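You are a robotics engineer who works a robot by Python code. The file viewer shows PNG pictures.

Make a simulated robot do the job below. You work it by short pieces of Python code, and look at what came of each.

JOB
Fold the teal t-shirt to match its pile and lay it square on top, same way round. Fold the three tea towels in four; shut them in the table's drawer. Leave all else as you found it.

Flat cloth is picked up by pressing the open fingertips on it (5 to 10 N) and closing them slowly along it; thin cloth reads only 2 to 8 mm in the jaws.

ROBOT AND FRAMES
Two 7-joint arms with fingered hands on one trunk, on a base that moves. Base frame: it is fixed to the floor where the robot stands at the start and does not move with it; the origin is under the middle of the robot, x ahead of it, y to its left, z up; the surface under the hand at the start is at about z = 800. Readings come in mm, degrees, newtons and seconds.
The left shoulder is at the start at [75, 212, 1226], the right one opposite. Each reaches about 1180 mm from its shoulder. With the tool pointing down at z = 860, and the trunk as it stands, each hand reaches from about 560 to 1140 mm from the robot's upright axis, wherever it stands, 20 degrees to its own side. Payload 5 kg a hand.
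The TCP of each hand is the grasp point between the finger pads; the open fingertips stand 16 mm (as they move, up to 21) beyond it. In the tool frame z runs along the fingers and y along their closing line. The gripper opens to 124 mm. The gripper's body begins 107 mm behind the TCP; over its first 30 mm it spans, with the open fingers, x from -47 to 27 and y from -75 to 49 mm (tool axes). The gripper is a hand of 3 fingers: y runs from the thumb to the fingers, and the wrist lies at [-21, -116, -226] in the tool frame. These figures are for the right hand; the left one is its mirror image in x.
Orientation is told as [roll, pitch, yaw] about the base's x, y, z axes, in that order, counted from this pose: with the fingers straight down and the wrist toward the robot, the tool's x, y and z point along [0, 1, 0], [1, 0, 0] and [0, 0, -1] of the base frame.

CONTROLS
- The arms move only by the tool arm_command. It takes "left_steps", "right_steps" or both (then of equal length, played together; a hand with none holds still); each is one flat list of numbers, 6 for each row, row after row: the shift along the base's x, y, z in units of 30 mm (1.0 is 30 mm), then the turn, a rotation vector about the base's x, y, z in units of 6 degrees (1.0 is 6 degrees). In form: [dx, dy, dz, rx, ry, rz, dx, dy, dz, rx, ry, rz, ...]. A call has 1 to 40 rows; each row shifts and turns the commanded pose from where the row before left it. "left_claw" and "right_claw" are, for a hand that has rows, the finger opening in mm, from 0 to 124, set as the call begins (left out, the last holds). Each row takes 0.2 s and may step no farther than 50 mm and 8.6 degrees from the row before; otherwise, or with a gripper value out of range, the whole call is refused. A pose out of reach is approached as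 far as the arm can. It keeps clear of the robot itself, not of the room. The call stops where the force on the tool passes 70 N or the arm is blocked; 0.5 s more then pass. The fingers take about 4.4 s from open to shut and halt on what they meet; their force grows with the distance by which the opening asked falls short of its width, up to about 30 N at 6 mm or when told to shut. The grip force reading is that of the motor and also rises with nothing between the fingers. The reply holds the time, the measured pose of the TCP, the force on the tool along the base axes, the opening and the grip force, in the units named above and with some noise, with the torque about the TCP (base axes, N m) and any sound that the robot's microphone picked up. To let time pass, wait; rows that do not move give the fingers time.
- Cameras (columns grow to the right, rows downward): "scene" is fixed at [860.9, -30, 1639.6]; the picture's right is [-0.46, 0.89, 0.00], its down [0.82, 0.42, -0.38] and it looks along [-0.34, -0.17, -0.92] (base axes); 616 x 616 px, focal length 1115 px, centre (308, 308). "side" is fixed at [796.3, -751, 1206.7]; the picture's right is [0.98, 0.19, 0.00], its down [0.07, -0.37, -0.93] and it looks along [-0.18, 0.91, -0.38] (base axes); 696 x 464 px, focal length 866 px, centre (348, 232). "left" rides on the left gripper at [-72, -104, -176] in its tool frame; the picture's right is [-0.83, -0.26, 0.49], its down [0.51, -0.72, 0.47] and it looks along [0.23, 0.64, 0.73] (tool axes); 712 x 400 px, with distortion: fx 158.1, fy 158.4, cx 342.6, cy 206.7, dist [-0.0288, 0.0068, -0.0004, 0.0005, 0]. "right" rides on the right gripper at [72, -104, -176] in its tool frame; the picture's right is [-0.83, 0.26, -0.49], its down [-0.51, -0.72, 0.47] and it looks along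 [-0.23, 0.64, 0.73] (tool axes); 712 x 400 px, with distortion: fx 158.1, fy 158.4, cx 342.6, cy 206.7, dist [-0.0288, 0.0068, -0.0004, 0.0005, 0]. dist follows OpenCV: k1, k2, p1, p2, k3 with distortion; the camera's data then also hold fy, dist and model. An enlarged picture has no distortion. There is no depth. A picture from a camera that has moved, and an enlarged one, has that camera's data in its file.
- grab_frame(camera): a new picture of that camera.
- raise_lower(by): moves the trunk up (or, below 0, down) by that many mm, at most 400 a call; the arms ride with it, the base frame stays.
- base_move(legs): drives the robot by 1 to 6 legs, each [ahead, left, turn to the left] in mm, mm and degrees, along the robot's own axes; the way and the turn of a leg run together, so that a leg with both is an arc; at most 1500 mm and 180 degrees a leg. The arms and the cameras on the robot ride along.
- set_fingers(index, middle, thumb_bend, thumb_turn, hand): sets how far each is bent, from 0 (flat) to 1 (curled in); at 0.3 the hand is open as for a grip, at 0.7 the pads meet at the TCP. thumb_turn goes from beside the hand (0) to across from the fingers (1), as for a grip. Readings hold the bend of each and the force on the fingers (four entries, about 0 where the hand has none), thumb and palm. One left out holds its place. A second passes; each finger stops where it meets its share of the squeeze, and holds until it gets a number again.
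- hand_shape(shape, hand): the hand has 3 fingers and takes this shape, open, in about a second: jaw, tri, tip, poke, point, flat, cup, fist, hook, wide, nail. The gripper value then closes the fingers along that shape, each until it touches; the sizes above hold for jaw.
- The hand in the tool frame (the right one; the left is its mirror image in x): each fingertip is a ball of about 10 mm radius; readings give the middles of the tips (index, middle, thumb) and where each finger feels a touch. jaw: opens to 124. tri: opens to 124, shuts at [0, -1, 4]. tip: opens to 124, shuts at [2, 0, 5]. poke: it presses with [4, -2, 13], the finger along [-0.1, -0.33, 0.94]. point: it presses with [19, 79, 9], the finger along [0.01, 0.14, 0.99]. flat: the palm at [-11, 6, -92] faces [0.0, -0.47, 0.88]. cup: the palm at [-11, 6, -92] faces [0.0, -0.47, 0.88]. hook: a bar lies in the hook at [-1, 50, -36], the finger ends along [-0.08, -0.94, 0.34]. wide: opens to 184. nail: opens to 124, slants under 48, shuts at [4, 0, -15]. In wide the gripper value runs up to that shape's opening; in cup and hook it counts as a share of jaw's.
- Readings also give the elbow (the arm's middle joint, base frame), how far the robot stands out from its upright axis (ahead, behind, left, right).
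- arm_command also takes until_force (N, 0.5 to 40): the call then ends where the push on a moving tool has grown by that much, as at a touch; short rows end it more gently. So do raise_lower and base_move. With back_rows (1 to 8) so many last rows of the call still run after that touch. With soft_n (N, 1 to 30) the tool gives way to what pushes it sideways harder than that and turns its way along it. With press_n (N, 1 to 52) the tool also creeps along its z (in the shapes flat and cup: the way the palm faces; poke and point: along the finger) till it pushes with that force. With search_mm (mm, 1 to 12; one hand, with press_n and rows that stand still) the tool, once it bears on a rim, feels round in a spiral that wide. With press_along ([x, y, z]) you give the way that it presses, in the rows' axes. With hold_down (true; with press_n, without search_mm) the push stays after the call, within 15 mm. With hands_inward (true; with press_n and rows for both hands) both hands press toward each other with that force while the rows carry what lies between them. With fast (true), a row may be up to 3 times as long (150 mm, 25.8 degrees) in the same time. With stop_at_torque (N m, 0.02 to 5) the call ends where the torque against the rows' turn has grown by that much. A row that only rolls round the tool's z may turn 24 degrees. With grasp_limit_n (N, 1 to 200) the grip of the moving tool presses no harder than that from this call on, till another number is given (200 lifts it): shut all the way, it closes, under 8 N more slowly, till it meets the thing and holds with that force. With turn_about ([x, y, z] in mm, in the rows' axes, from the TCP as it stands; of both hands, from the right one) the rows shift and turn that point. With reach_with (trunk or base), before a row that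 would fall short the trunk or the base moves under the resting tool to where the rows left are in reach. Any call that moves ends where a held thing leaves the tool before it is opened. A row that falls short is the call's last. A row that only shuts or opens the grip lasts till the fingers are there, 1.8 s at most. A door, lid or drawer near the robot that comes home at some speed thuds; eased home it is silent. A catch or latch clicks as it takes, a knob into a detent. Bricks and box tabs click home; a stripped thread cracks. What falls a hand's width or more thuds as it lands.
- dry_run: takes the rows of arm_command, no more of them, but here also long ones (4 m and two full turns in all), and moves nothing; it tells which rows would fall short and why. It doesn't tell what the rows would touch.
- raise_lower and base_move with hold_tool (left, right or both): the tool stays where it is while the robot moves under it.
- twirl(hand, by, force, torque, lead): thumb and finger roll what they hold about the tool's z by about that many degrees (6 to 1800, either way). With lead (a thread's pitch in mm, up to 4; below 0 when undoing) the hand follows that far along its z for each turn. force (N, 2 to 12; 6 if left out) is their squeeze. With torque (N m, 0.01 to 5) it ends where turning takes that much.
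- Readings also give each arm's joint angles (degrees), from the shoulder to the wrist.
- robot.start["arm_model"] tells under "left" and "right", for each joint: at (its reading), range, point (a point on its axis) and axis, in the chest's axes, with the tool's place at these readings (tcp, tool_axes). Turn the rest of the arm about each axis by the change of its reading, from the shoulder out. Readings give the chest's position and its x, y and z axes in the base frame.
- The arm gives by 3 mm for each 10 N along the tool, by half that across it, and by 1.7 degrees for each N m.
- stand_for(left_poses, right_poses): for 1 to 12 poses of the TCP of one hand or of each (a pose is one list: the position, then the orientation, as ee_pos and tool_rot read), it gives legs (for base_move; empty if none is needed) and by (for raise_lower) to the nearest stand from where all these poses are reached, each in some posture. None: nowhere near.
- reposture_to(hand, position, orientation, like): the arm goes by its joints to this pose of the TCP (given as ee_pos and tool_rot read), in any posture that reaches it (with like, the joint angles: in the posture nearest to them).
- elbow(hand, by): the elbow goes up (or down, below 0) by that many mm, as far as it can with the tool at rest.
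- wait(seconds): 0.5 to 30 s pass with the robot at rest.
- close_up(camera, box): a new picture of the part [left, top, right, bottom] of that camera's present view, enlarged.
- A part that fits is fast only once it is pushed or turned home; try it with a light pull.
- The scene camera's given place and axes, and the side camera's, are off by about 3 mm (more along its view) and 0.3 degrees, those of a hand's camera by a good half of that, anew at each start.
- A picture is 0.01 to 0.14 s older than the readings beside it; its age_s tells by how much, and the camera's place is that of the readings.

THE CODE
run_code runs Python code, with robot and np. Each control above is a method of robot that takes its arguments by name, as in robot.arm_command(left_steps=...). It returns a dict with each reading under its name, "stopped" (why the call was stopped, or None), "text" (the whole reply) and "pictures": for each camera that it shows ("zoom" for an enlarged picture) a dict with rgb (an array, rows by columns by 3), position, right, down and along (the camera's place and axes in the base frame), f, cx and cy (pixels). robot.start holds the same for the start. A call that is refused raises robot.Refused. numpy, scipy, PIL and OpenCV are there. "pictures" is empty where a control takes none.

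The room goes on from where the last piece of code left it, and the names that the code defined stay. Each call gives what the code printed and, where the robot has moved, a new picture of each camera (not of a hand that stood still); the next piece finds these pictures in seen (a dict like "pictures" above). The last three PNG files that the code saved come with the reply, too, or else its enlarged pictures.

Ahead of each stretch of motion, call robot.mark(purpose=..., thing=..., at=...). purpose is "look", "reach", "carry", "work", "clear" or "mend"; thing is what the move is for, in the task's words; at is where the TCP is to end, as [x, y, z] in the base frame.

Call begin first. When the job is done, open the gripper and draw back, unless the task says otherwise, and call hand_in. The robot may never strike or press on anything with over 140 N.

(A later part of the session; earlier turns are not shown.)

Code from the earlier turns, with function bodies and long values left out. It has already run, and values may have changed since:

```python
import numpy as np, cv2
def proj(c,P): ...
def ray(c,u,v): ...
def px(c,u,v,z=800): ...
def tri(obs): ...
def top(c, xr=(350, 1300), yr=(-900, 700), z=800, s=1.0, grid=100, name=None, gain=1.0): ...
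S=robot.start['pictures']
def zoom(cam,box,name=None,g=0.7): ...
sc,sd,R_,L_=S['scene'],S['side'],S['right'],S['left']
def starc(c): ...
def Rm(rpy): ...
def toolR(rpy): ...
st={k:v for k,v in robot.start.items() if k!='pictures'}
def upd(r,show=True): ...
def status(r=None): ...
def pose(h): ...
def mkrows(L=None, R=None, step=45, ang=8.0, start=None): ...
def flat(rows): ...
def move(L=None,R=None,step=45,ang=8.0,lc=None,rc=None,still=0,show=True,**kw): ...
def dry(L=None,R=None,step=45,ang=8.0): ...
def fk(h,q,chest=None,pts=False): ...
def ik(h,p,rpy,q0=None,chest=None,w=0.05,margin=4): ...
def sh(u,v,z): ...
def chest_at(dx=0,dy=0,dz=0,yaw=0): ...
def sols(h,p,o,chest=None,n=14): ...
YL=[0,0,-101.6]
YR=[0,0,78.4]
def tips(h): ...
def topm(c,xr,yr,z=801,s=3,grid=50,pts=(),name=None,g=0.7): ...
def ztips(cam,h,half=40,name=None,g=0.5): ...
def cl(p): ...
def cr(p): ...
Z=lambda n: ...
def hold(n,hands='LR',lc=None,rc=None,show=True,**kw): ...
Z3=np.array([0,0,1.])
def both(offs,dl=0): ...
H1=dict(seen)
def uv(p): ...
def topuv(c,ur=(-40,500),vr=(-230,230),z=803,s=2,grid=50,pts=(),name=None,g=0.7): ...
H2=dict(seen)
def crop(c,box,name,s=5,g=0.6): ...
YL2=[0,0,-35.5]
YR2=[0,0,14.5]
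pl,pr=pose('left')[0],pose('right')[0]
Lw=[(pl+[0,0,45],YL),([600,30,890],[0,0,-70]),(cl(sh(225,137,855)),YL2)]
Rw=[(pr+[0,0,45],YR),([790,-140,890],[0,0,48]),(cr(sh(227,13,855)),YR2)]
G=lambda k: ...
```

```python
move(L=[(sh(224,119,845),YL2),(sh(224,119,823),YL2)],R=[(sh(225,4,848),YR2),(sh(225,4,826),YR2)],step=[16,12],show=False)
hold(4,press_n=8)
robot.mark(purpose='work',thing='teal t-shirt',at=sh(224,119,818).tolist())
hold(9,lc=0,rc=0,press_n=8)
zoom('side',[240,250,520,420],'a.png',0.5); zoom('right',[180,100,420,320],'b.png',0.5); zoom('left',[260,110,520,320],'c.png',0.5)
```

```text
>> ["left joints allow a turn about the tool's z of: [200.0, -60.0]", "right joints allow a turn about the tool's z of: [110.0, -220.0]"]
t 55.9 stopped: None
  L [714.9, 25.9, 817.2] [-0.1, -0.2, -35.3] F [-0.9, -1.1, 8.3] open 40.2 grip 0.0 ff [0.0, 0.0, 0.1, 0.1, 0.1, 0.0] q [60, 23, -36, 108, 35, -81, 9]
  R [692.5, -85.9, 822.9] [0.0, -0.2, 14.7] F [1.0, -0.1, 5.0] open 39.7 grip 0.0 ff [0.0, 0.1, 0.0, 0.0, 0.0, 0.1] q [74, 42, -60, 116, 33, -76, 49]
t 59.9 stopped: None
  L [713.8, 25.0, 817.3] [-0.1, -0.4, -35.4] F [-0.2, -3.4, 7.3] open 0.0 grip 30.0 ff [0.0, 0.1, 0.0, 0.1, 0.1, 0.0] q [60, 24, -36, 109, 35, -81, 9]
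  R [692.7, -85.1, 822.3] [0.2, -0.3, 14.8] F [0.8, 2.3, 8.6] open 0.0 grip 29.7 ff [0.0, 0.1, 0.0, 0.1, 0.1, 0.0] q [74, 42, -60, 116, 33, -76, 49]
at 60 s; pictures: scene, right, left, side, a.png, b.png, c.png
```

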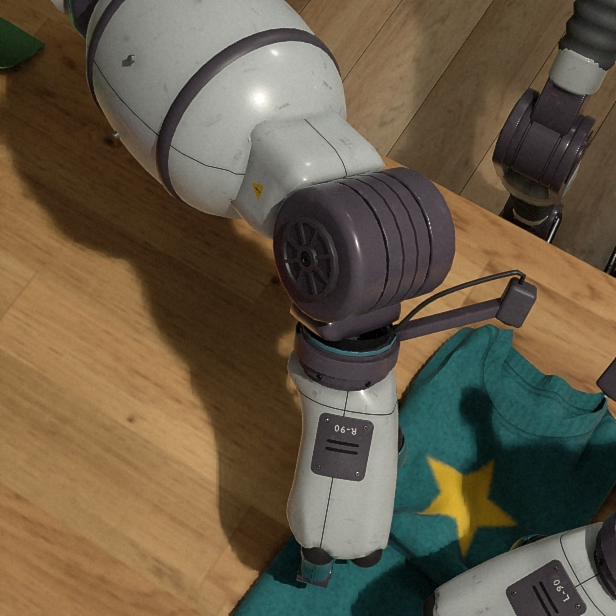

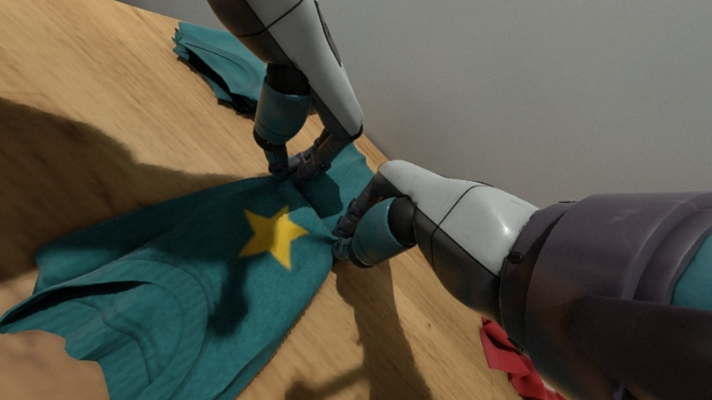

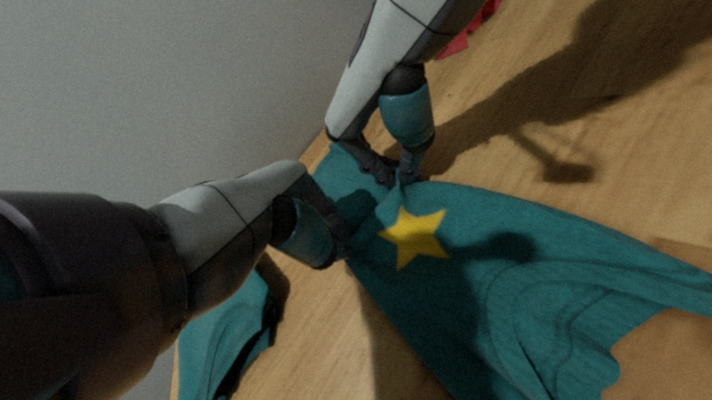

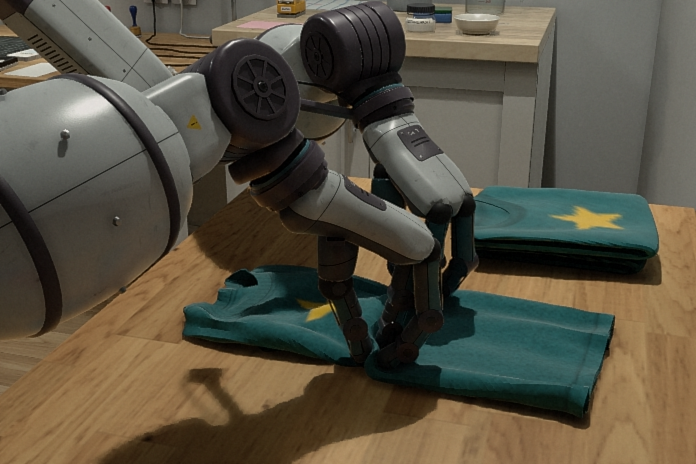

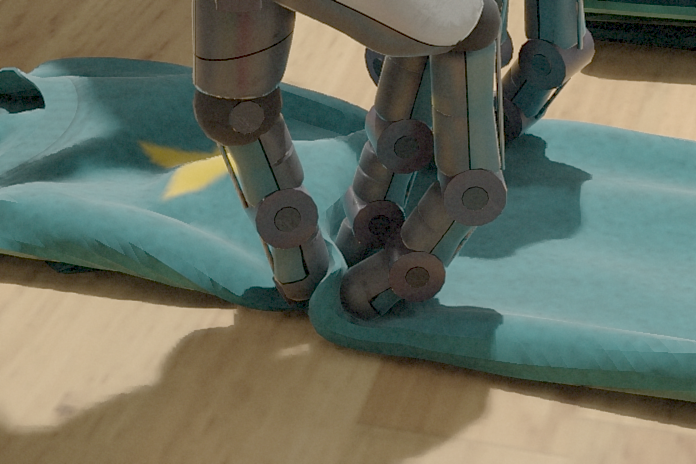

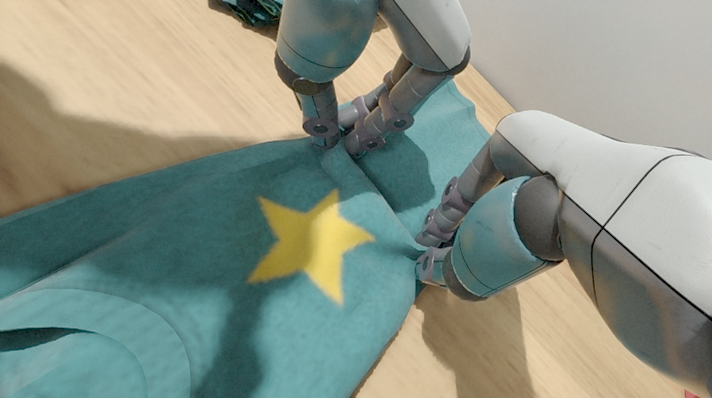

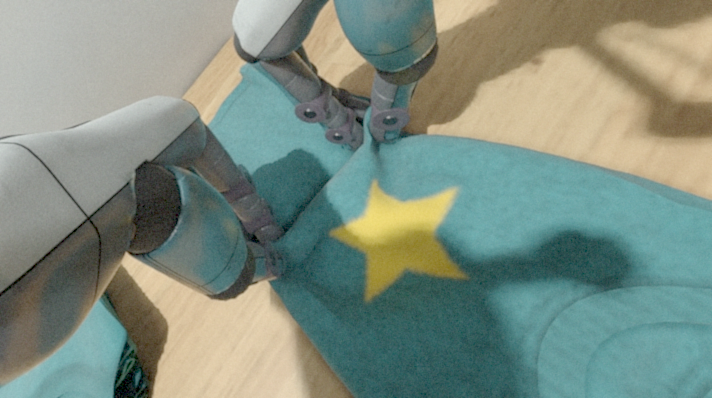

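```python
pL0,pR0=pose('left')[0],pose('right')[0]
robot.mark(purpose='carry',thing='teal t-shirt',at=[941,280,860])
move(L=[(pL0+30*Z3,YL2),(pL0+[0,10,250],YL2)],R=[(pR0+30*Z3,YR2),(pR0+[0,10,250],YR2)],step=[12,25])
zoom('side',[200,60,560,380],'a.png',0.5)
```

```text
t 62.8 stopped: None
  L [713.9, 36.5, 1062.4] [0.1, 0.2, -35.4] F [0.2, -1.9, 0.1] open 0.0 grip 30.2 ff [0.1, 0.0, 0.0, 0.0, 0.0, 0.1] q [81, 23, -32, 113, 49, -102, 18]
  R [691.4, -75.6, 1066.8] [0.0, 0.5, 14.2] F [0.1, 2.1, -0.1] open 0.0 grip 30.1 ff [0.0, 0.0, 0.0, 0.0, 0.1, 0.0] q [93, 38, -50, 120, 52, -98, 49]
  >> ["left joints allow a turn about the tool's z of: [190.0, -90.0]", "right joints allow a turn about the tool's z of: [90.0, -220.0]"]
at 63 s; pictures: scene, right, left, side, a.png
```

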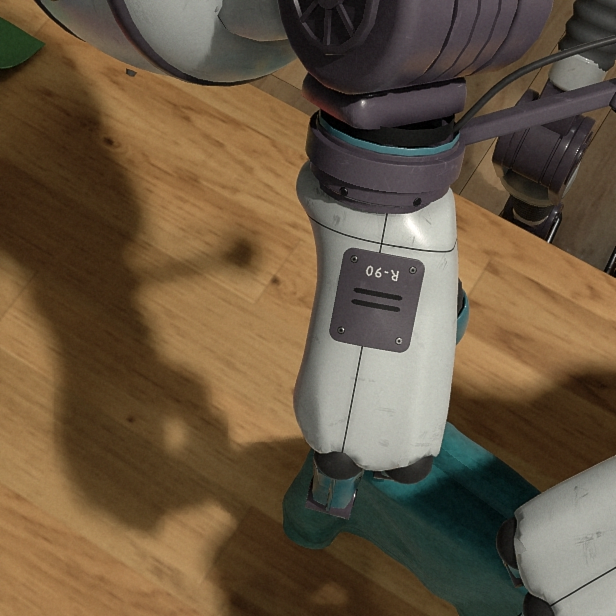

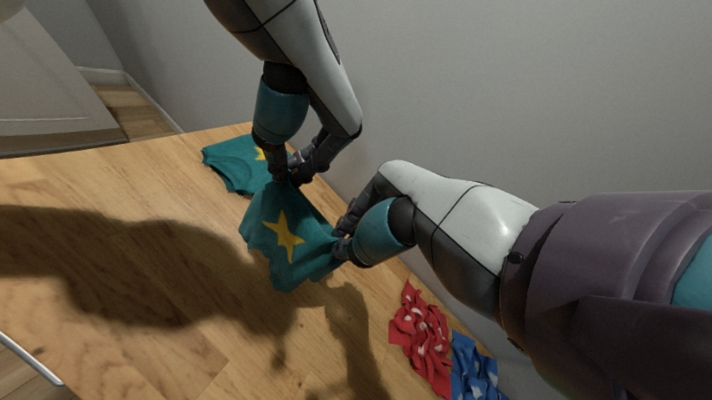

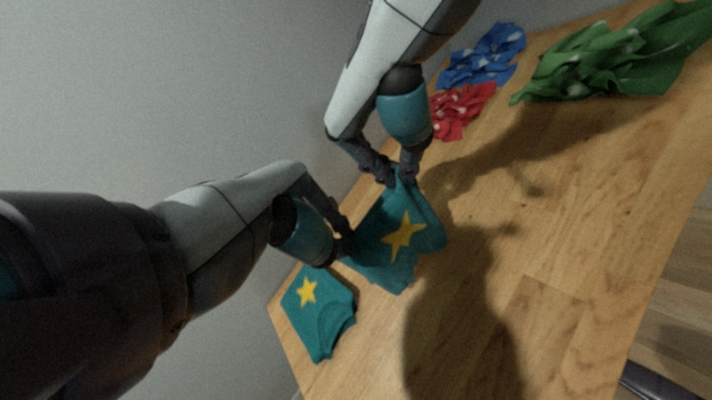

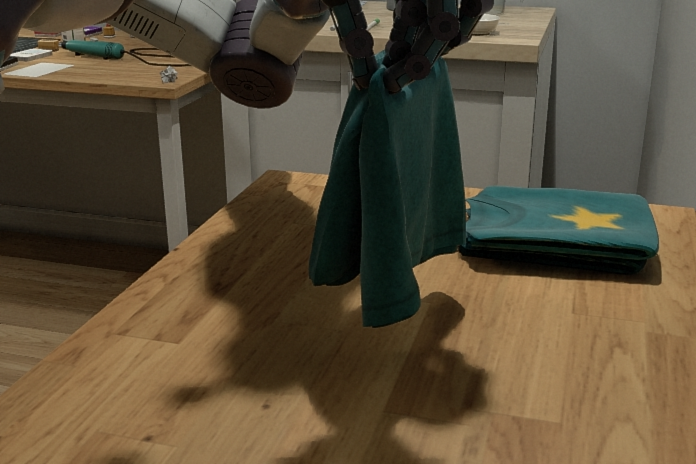

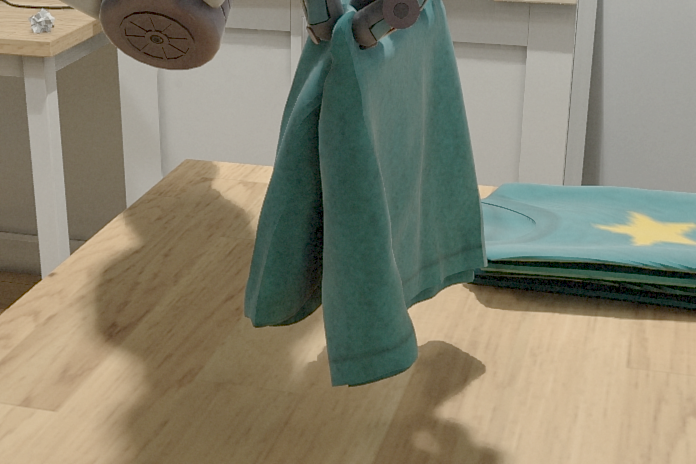

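```python
H3={k:G(k) for k in ('left','right','side','scene')}
pL1,pR1=pose('left')[0],pose('right')[0]; mid=(pL1+pR1)/2; dL=Rm([0,0,9]).apply(pL1-mid); print(mid,dL)
def pair(m,pitch=0):
    m=np.array(m,float); rl=Rm([0,pitch,0])*Rm([0,0,-26.5]); rr=Rm([0,pitch,0])*Rm([0,0,23.5])
    return (m+dL,rl),(m-dL,rr)
def pmove(ms,**kw):
    P=[pair(m[:3],m[3] if len(m)>3 else 0) for m in ms]; return move(L=[p[0] for p in P],R=[p[1] for p in P],**kw)
pmove([[700,190,1085],[700,220,1080]],step=[25,12])
print(st['left_elbow'],st['right_elbow'])
topm(G('right'),(650,1050),(80,380),z=838,s=2.5,name='a.png');topm(G('left'),(650,1050),(80,380),z=838,s=2.5,name='b.png',g=.55);
```

```text
[ 702.65  -19.55 1064.6 ] [ 2.34334207 57.11981922 -2.2       ]
t 68.1 stopped: None
  L [702.9, 275.3, 1077.6] [0.0, 0.0, -26.4] F [0.4, -1.5, -0.4] open 0.0 grip 30.2 ff [0.0, 0.0, 0.0, 0.0, 0.0, 0.1] q [74, 45, -18, 115, 62, -97, 12]
  R [699.2, 162.1, 1082.6] [0.2, 0.0, 23.5] F [-0.2, 1.2, -0.2] open 0.0 grip 30.1 ff [0.0, 0.0, 0.1, 0.1, 0.0, 0.0] q [100, 13, -60, 105, 46, -98, 51]
  >> ["left joints allow a turn about the tool's z of: [190.0, -90.0]", "right joints allow a turn about the tool's z of: [150.0, -210.0]"]
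[342.9, 545.0, 1008.9] [531.1, -288.1, 1099.0]
at 69 s; pictures: scene, right, left, side, a.png, b.png
```

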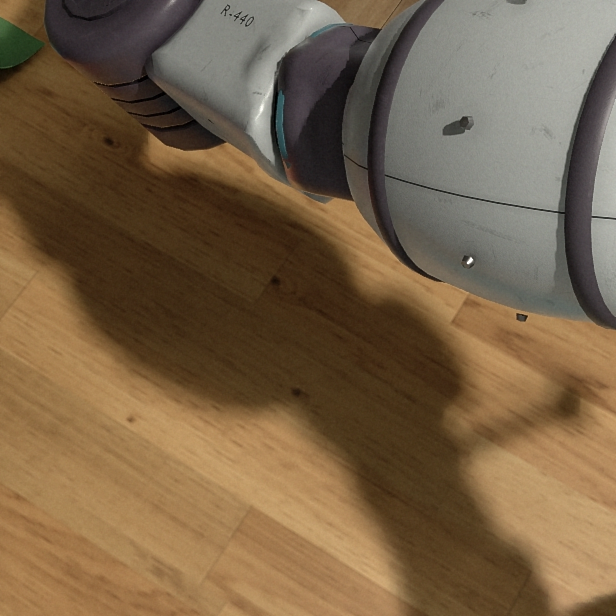

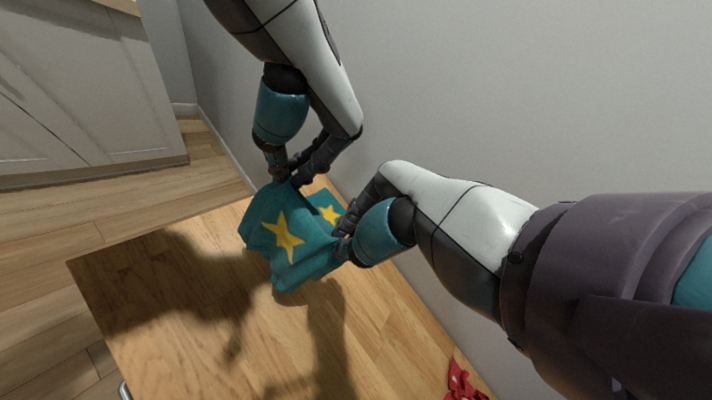

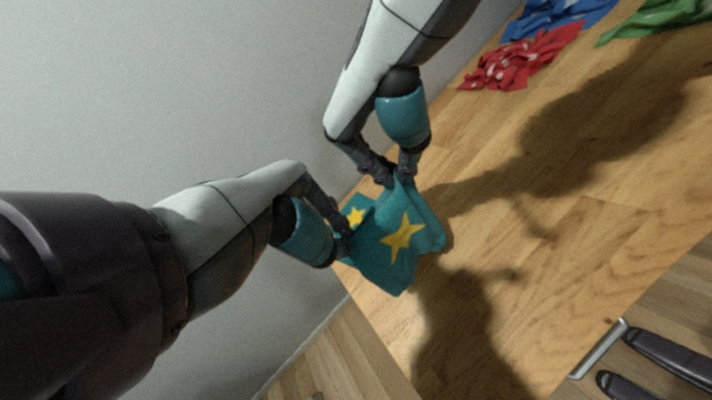

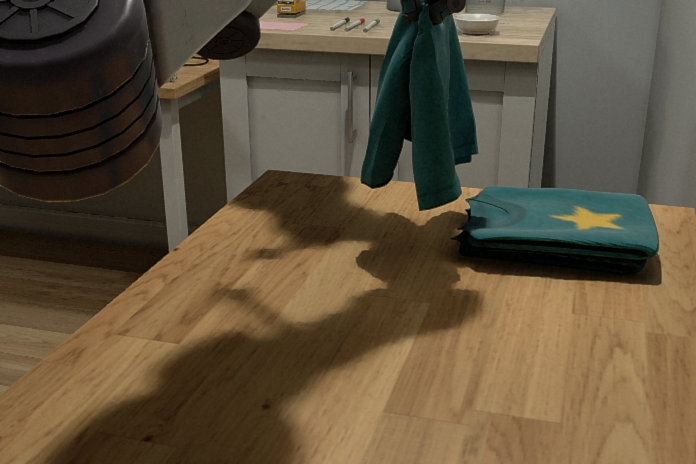

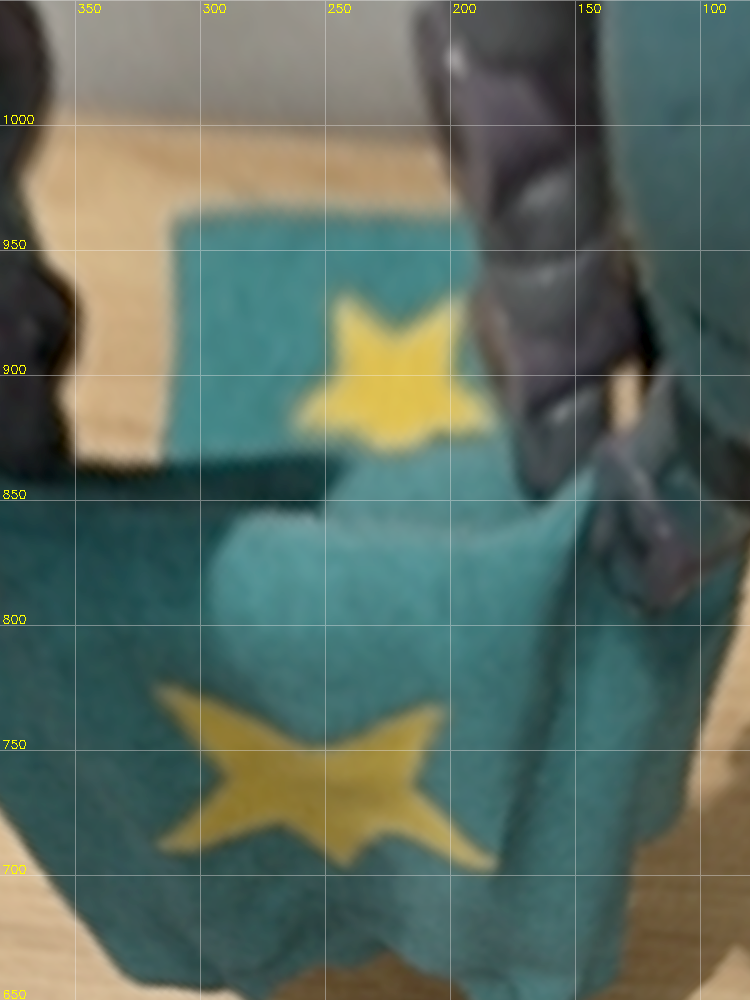

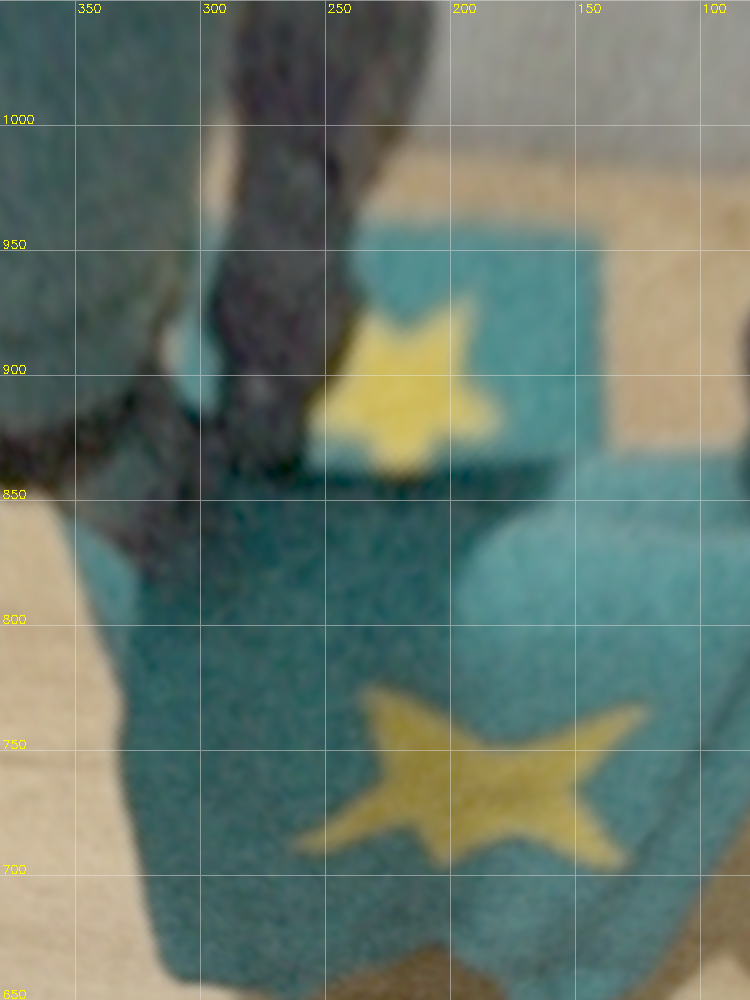

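```python
pmove([[712,226,1056],[760,227,1018],[830,227,955]],step=[12,14,16])
zoom('side',[380,80,696,300],'a.png',0.5)
```

```text
t 73.8 stopped: None
  L [832.8, 284.6, 952.1] [0.0, 0.2, -26.5] F [0.3, -1.9, 0.4] open 0.0 grip 30.2 ff [0.0, 0.0, 0.0, 0.0, 0.1, 0.0] q [73, 38, -24, 94, 54, -83, -1]
  R [827.8, 170.5, 957.2] [0.2, 0.1, 23.5] F [-0.2, 1.9, 0.1] open 0.0 grip 29.8 ff [0.1, 0.0, 0.0, 0.0, 0.0, 0.0] q [96, 10, -64, 85, 41, -80, 40]
  >> ["left joints allow a turn about the tool's z of: [170.0, -60.0]", "right joints allow a turn about the tool's z of: [90.0, -120.0]"]
at 74 s; pictures: scene, right, left, side, a.png
```

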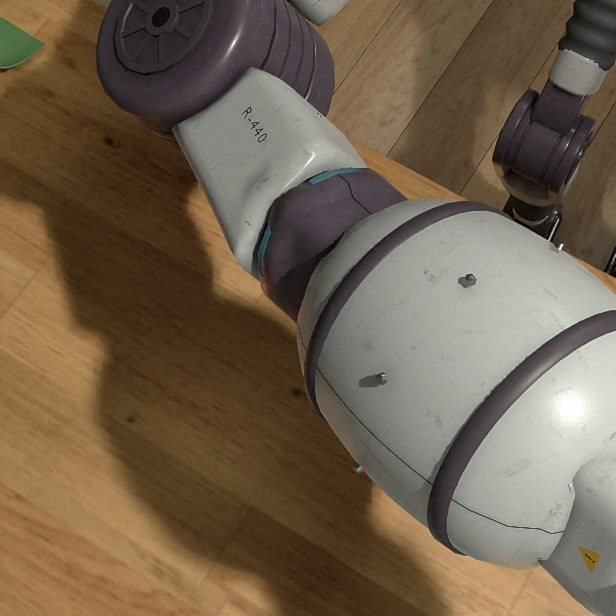

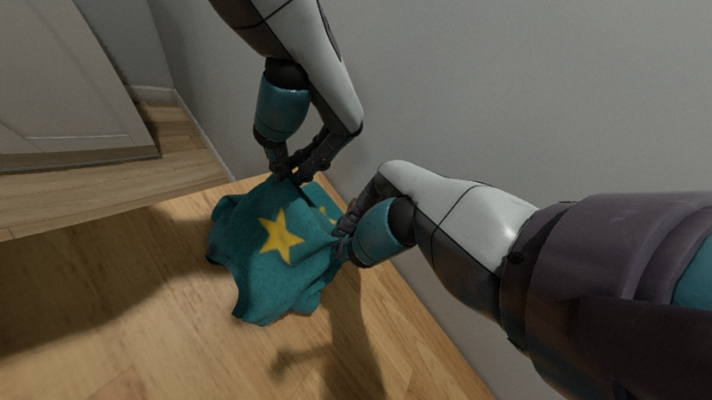

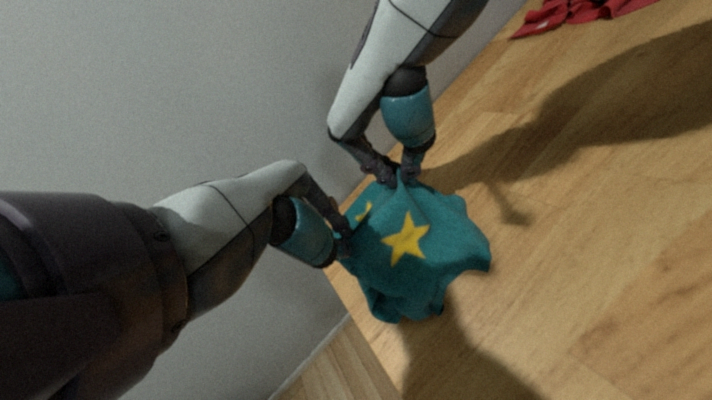

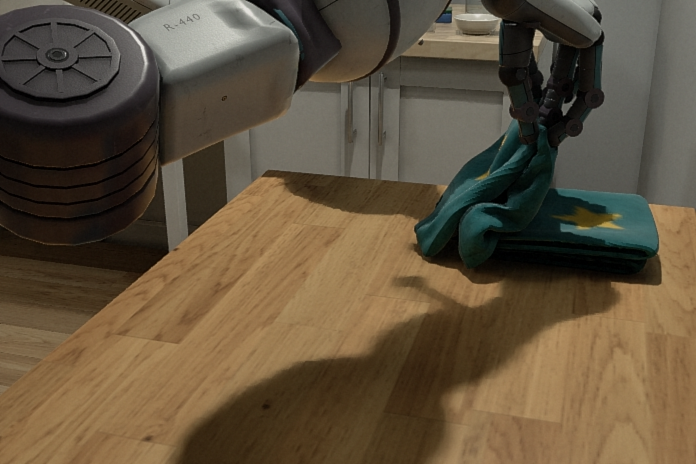

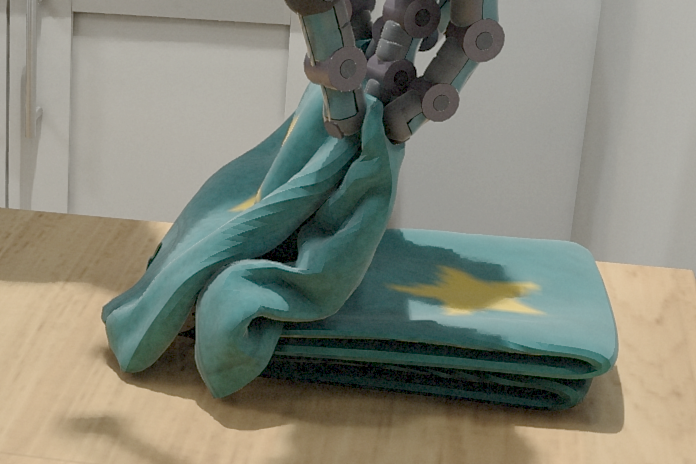

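```python
pmove([[895,228,925,-3],[938,228,885,-7]],step=[14,12])
zoom('side',[420,120,696,300],'a.png',0.5); zoom('right',[150,130,400,360],'b.png',0.55); zoom('left',[310,130,560,360],'c.png',0.5)
```

```text
t 76.8 stopped: None
  L [940.7, 285.0, 884.1] [3.0, -6.4, -26.8] F [0.3, -2.4, 0.5] open 0.0 grip 30.4 ff [0.0, 0.1, 0.0, 0.1, 0.1, 0.0] q [76, 31, -27, 76, 49, -67, -13]
  R [935.6, 171.5, 887.6] [-3.0, -6.6, 23.7] F [-0.3, 2.2, 0.2] open 0.0 grip 29.9 ff [0.0, 0.0, 0.0, 0.0, 0.0, 0.0] q [95, 6, -66, 66, 35, -62, 33]
  >> ["left joints allow a turn about the tool's z of: [80.0, -60.0]", "right joints allow a turn about the tool's z of: [90.0, -70.0]"]
at 77 s; pictures: scene, right, left, side, a.png, b.png, c.png
```

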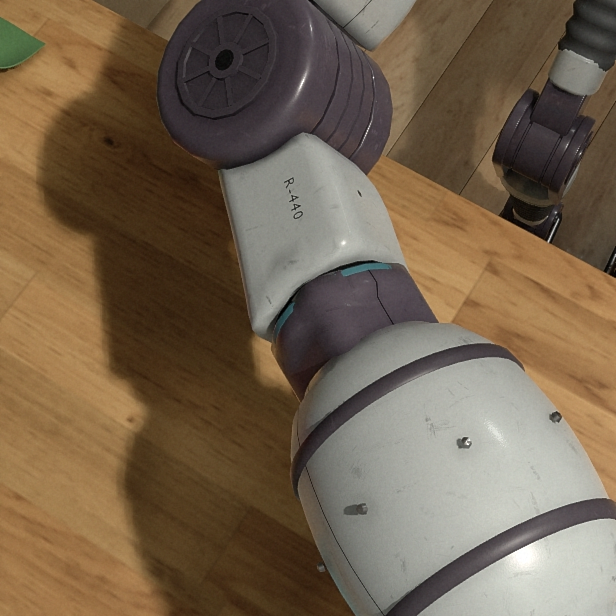

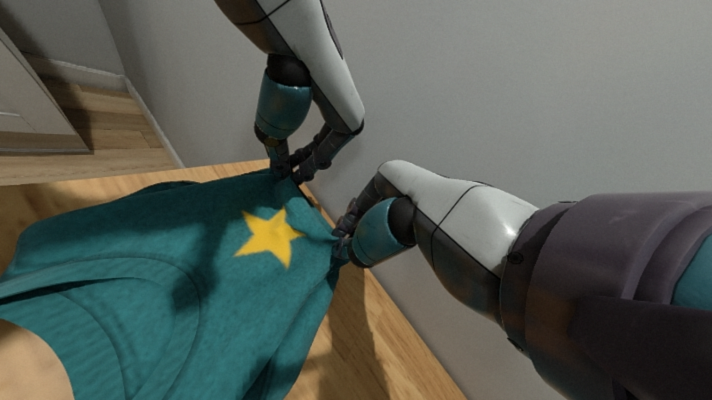

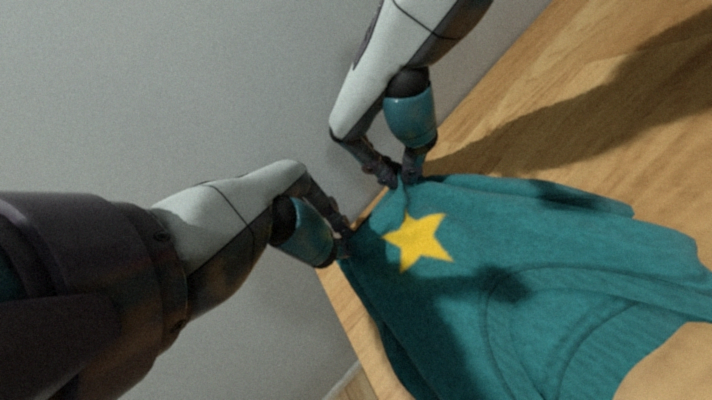

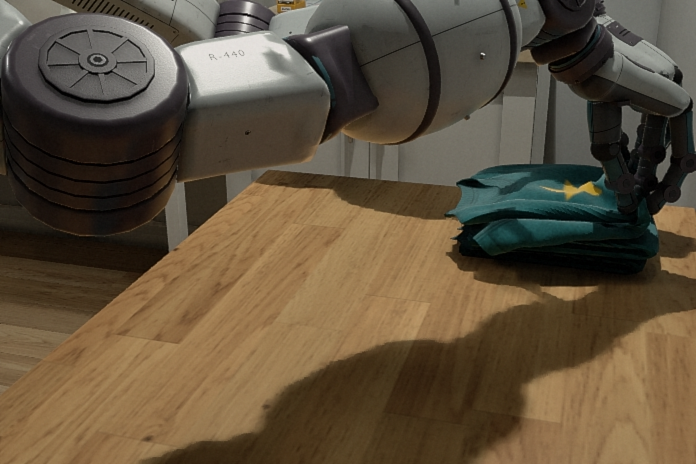

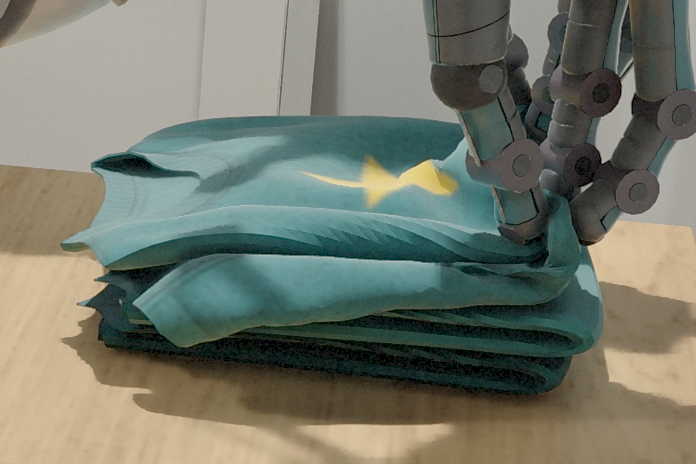

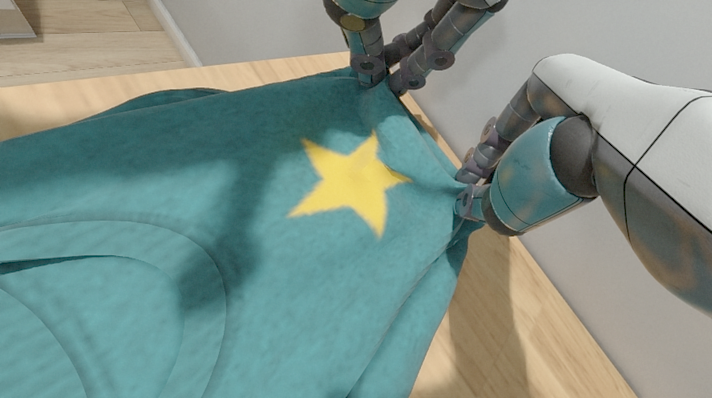

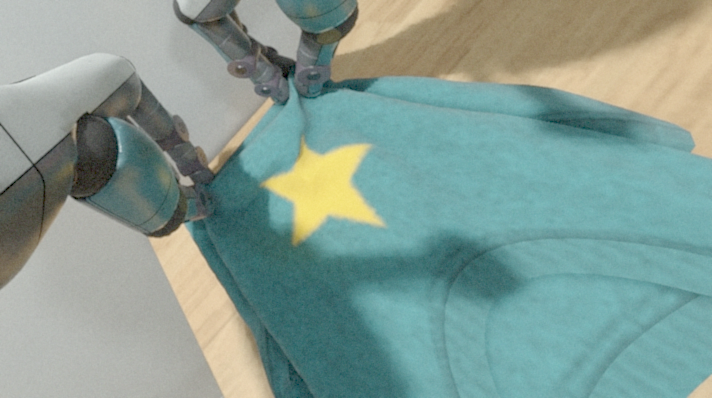

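```python
topm(G('right'),(690,1010),(70,380),z=858,s=2.5,name='a.png',g=.6);topm(G('left'),(690,1010),(70,380),z=858,s=2.5,name='b.png',g=.55)
zs=zoom('side',[420,120,696,300]); zl=G('left')
print('hem corner',tri([(zs,133,300),(zl,633,219)]),tri([(zs,182,346),(zl,633,206)]))
```

```text
hem corner (array([762.2, 131.7, 842.8]), [0.5, 0.5]) (array([774.2, 113.2, 832.3]), [10.2, 10.2])
at 77 s; pictures: a.png, b.png
```

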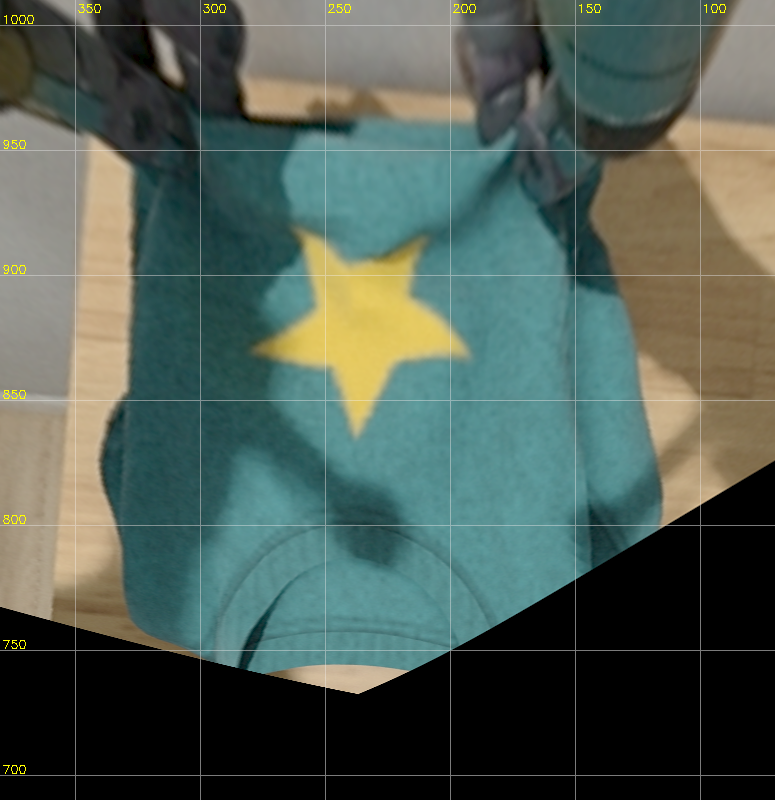

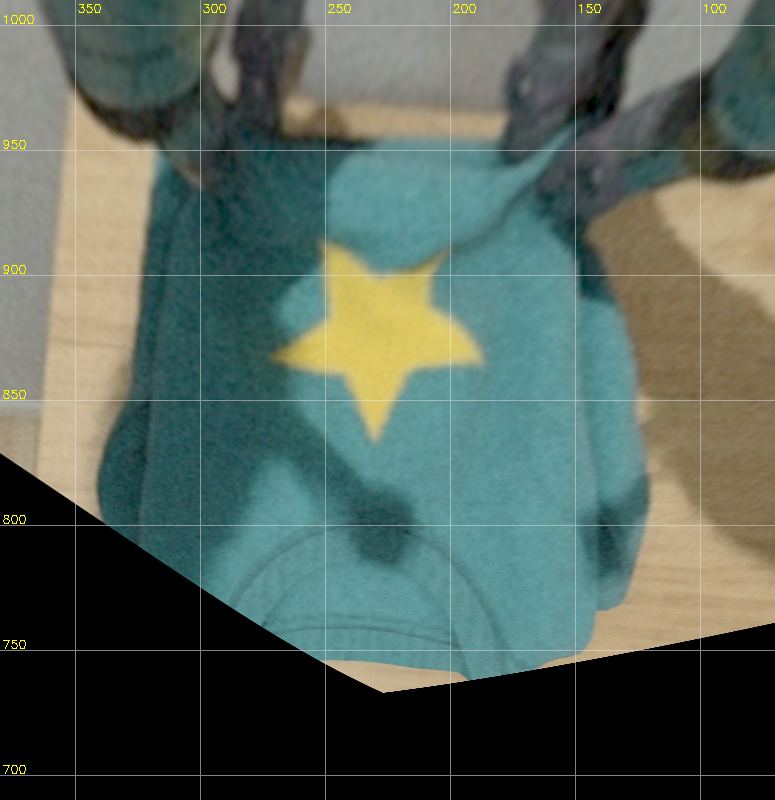

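```python
pmove([[942,226,876,-7]],step=6,show=False)
robot.mark(purpose='clear',thing='teal t-shirt',at=[940,226,930])
pmove([[948,226,876,-7]],step=1.2,lc=26,rc=26,show=False)
pmove([[948,226,895,-7],[925,226,945,-4]],step=[8,20])
zoom('side',[420,120,696,300],'c.png',0.5)
topm(G('right'),(690,1010),(70,380),z=856,s=2.5,name='a.png',g=.6);topm(G('left'),(690,1010),(70,380),z=856,s=2.5,name='b.png',g=.55);
```

```text
>> ["left joints allow a turn about the tool's z of: [80.0, -60.0]", "right joints allow a turn about the tool's z of: [90.0, -70.0]"]
  >> ["left joints allow a turn about the tool's z of: [70.0, -60.0]", "right joints allow a turn about the tool's z of: [80.0, -70.0]"]
t 81.5 stopped: None
  L [927.9, 283.4, 942.6] [1.7, -3.7, -26.2] F [0.4, 0.0, 0.7] open 27.3 grip 0.0 ff [0.0, 0.1, 0.0, 0.0, 0.1, 0.1] q [80, 32, -26, 78, 50, -75, -9]
  R [922.9, 169.0, 947.4] [-1.8, -3.8, 23.5] F [0.0, 0.0, -0.2] open 27.0 grip 0.2 ff [0.1, 0.0, 0.0, 0.0, 0.0, 0.1] q [98, 6, -64, 68, 40, -69, 32]
  >> ["left joints allow a turn about the tool's z of: [90.0, -60.0]", "right joints allow a turn about the tool's z of: [90.0, -80.0]"]
at 82 s; pictures: scene, right, left, side, c.png, a.png, b.png
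```

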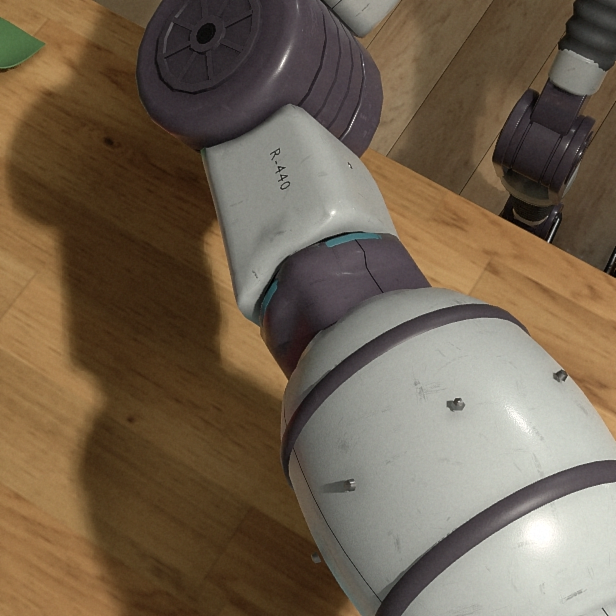

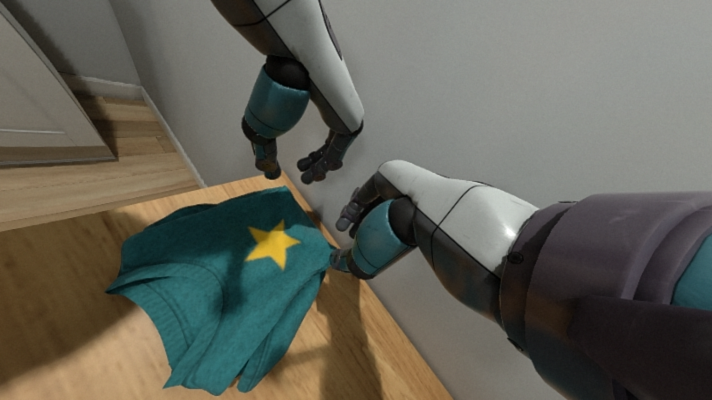

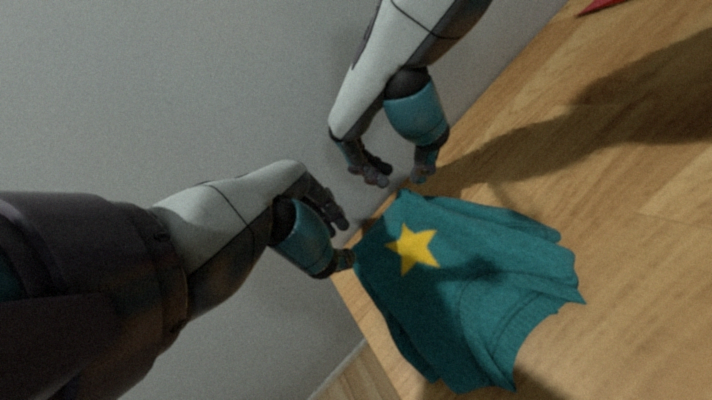

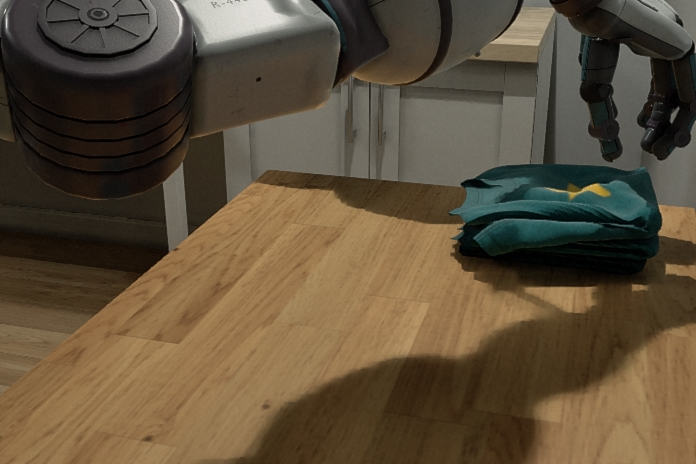

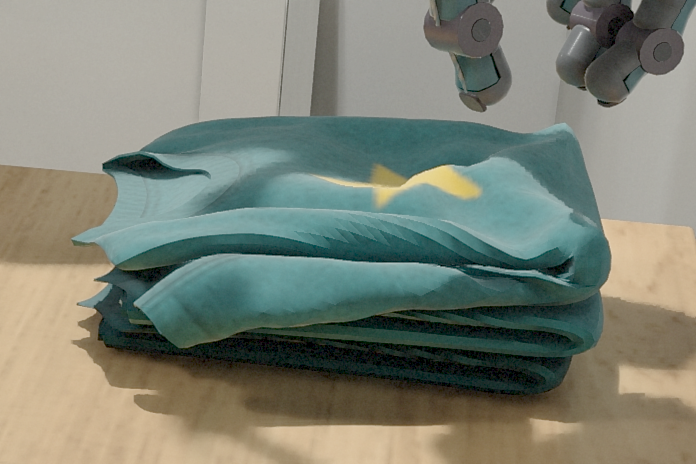

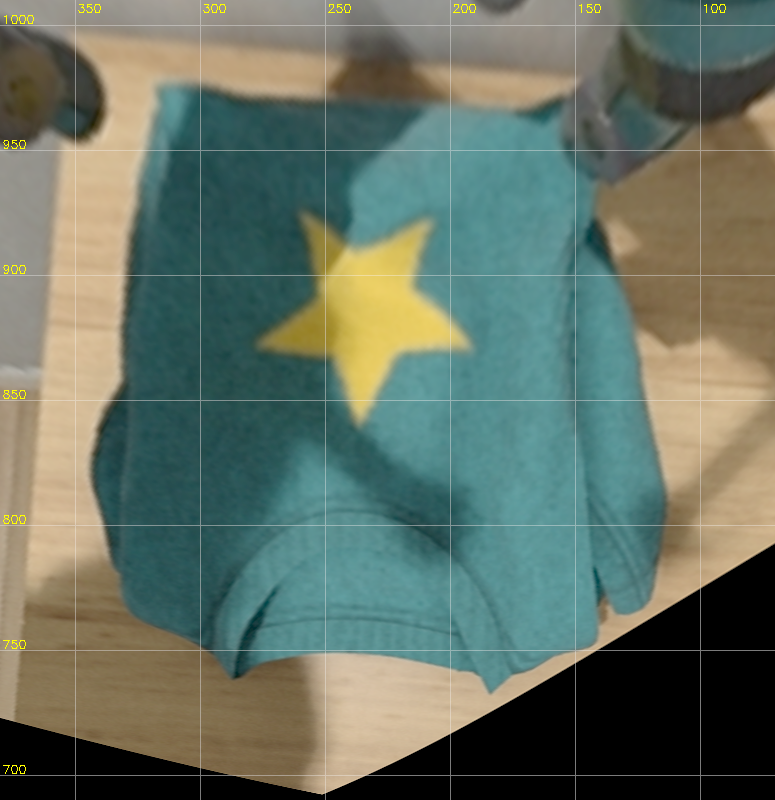

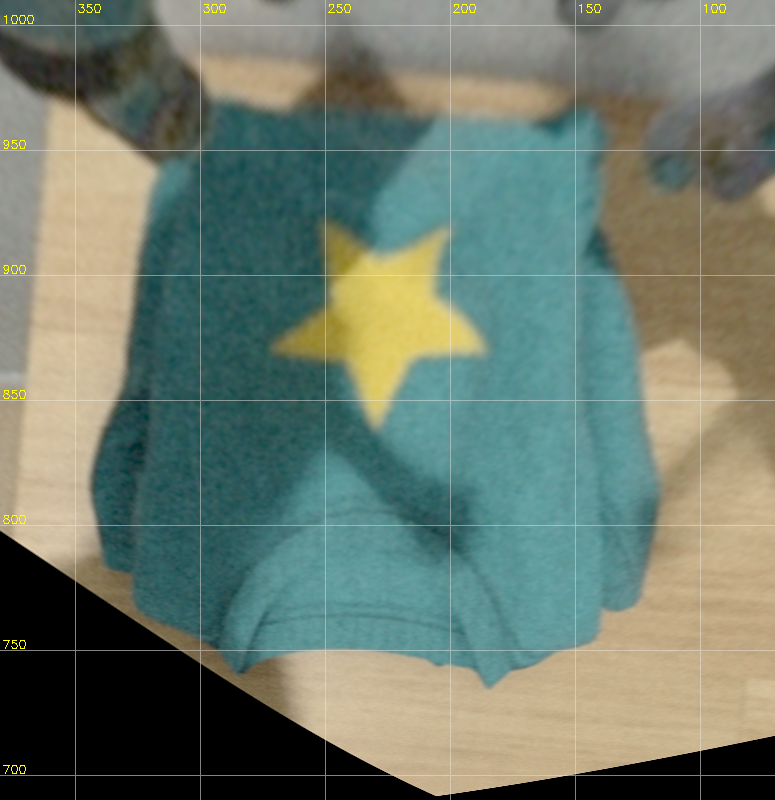

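```python
zs=zoom('side',[420,120,696,300]); zr=zoom('right',[100,170,340,400],'a.png',0.5); zl=zoom('left',[340,170,600,400],'b.png',0.45)
for (u,v) in [(182,346),(250,328),(330,322),(420,310),(500,304),(180,262),(300,258),(420,262)]:
    d=ray(zs,u,v); p=zs['position']; print((u,v),[np.round(p+d*(y-p[1])/d[1]).tolist() for y in (105,120,135,150)])
print(zr['position'],zl['position'])
```

```text
(182, 346) [[784.0, 105.0, 835.0], [784.0, 120.0, 828.0], [784.0, 135.0, 822.0], [784.0, 150.0, 815.0]]
(250, 328) [[812.0, 105.0, 845.0], [812.0, 120.0, 839.0], [812.0, 135.0, 832.0], [813.0, 150.0, 826.0]]
(330, 322) [[844.0, 105.0, 850.0], [845.0, 120.0, 844.0], [846.0, 135.0, 838.0], [846.0, 150.0, 832.0]]
(420, 310) [[879.0, 105.0, 859.0], [881.0, 120.0, 853.0], [882.0, 135.0, 847.0], [884.0, 150.0, 840.0]]
(500, 304) [[910.0, 105.0, 864.0], [912.0, 120.0, 858.0], [914.0, 135.0, 852.0], [916.0, 150.0, 846.0]]
(180, 262) [[781.0, 105.0, 872.0], [781.0, 120.0, 867.0], [781.0, 135.0, 861.0], [780.0, 150.0, 855.0]]
(300, 258) [[830.0, 105.0, 878.0], [830.0, 120.0, 872.0], [831.0, 135.0, 866.0], [831.0, 150.0, 861.0]]
(420, 262) [[877.0, 105.0, 880.0], [879.0, 120.0, 874.0], [880.0, 135.0, 868.0], [881.0, 150.0, 863.0]]
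[ 785.7  194.4 1113.3] [ 790.6  265.3 1109.8]
at 82 s; pictures: a.png, b.png
```

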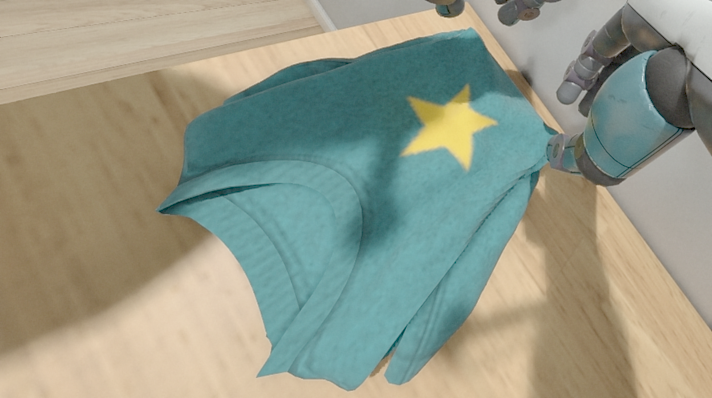

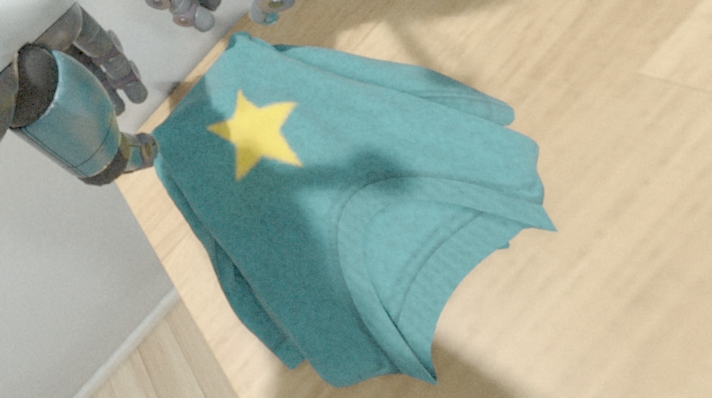

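```python
TL=[-15,0,5]; TR=[15,0,-5]
robot.mark(purpose='work',thing='teal t-shirt',at=[820,140,855])
move(L=[([850,365,915],[-10,0,-5]),([822,370,852],TL),([822,326,856],TL)],R=[([845,92,915],[10,0,5]),([818,88,848],TR),([818,138,858],TR)],step=[30,20,7],lc=44,rc=44,still=2)
zoom('side',[420,120,696,300],'c.png',0.5)
topm(G('right'),(690,1010),(70,380),z=856,s=2.5,name='a.png',g=.6);topm(G('left'),(690,1010),(70,380),z=856,s=2.5,name='b.png',g=.55);
```

```text
t 85.4 stopped: None
  L [821.2, 325.9, 856.6] [-14.9, 0.1, 4.9] F [0.0, -0.1, 1.0] open 43.5 grip 0.0 ff [0.0, 0.1, 0.0, 0.0, 0.0, 0.0] q [58, 37, -15, 96, 42, -76, 27]
  R [817.5, 137.7, 857.5] [15.2, -0.3, -4.9] F [0.1, -2.0, 0.7] open 43.7 grip 0.1 ff [1.5, 0.0, 0.1, 0.0, 0.1, 0.0] q [82, 14, -60, 91, 25, -79, 71]
  >> ["left joints allow a turn about the tool's z of: [190.0, -70.0]", "right joints allow a turn about the tool's z of: [120.0, -210.0]"]
at 86 s; pictures: scene, right, left, side, c.png, a.png, b.png
```

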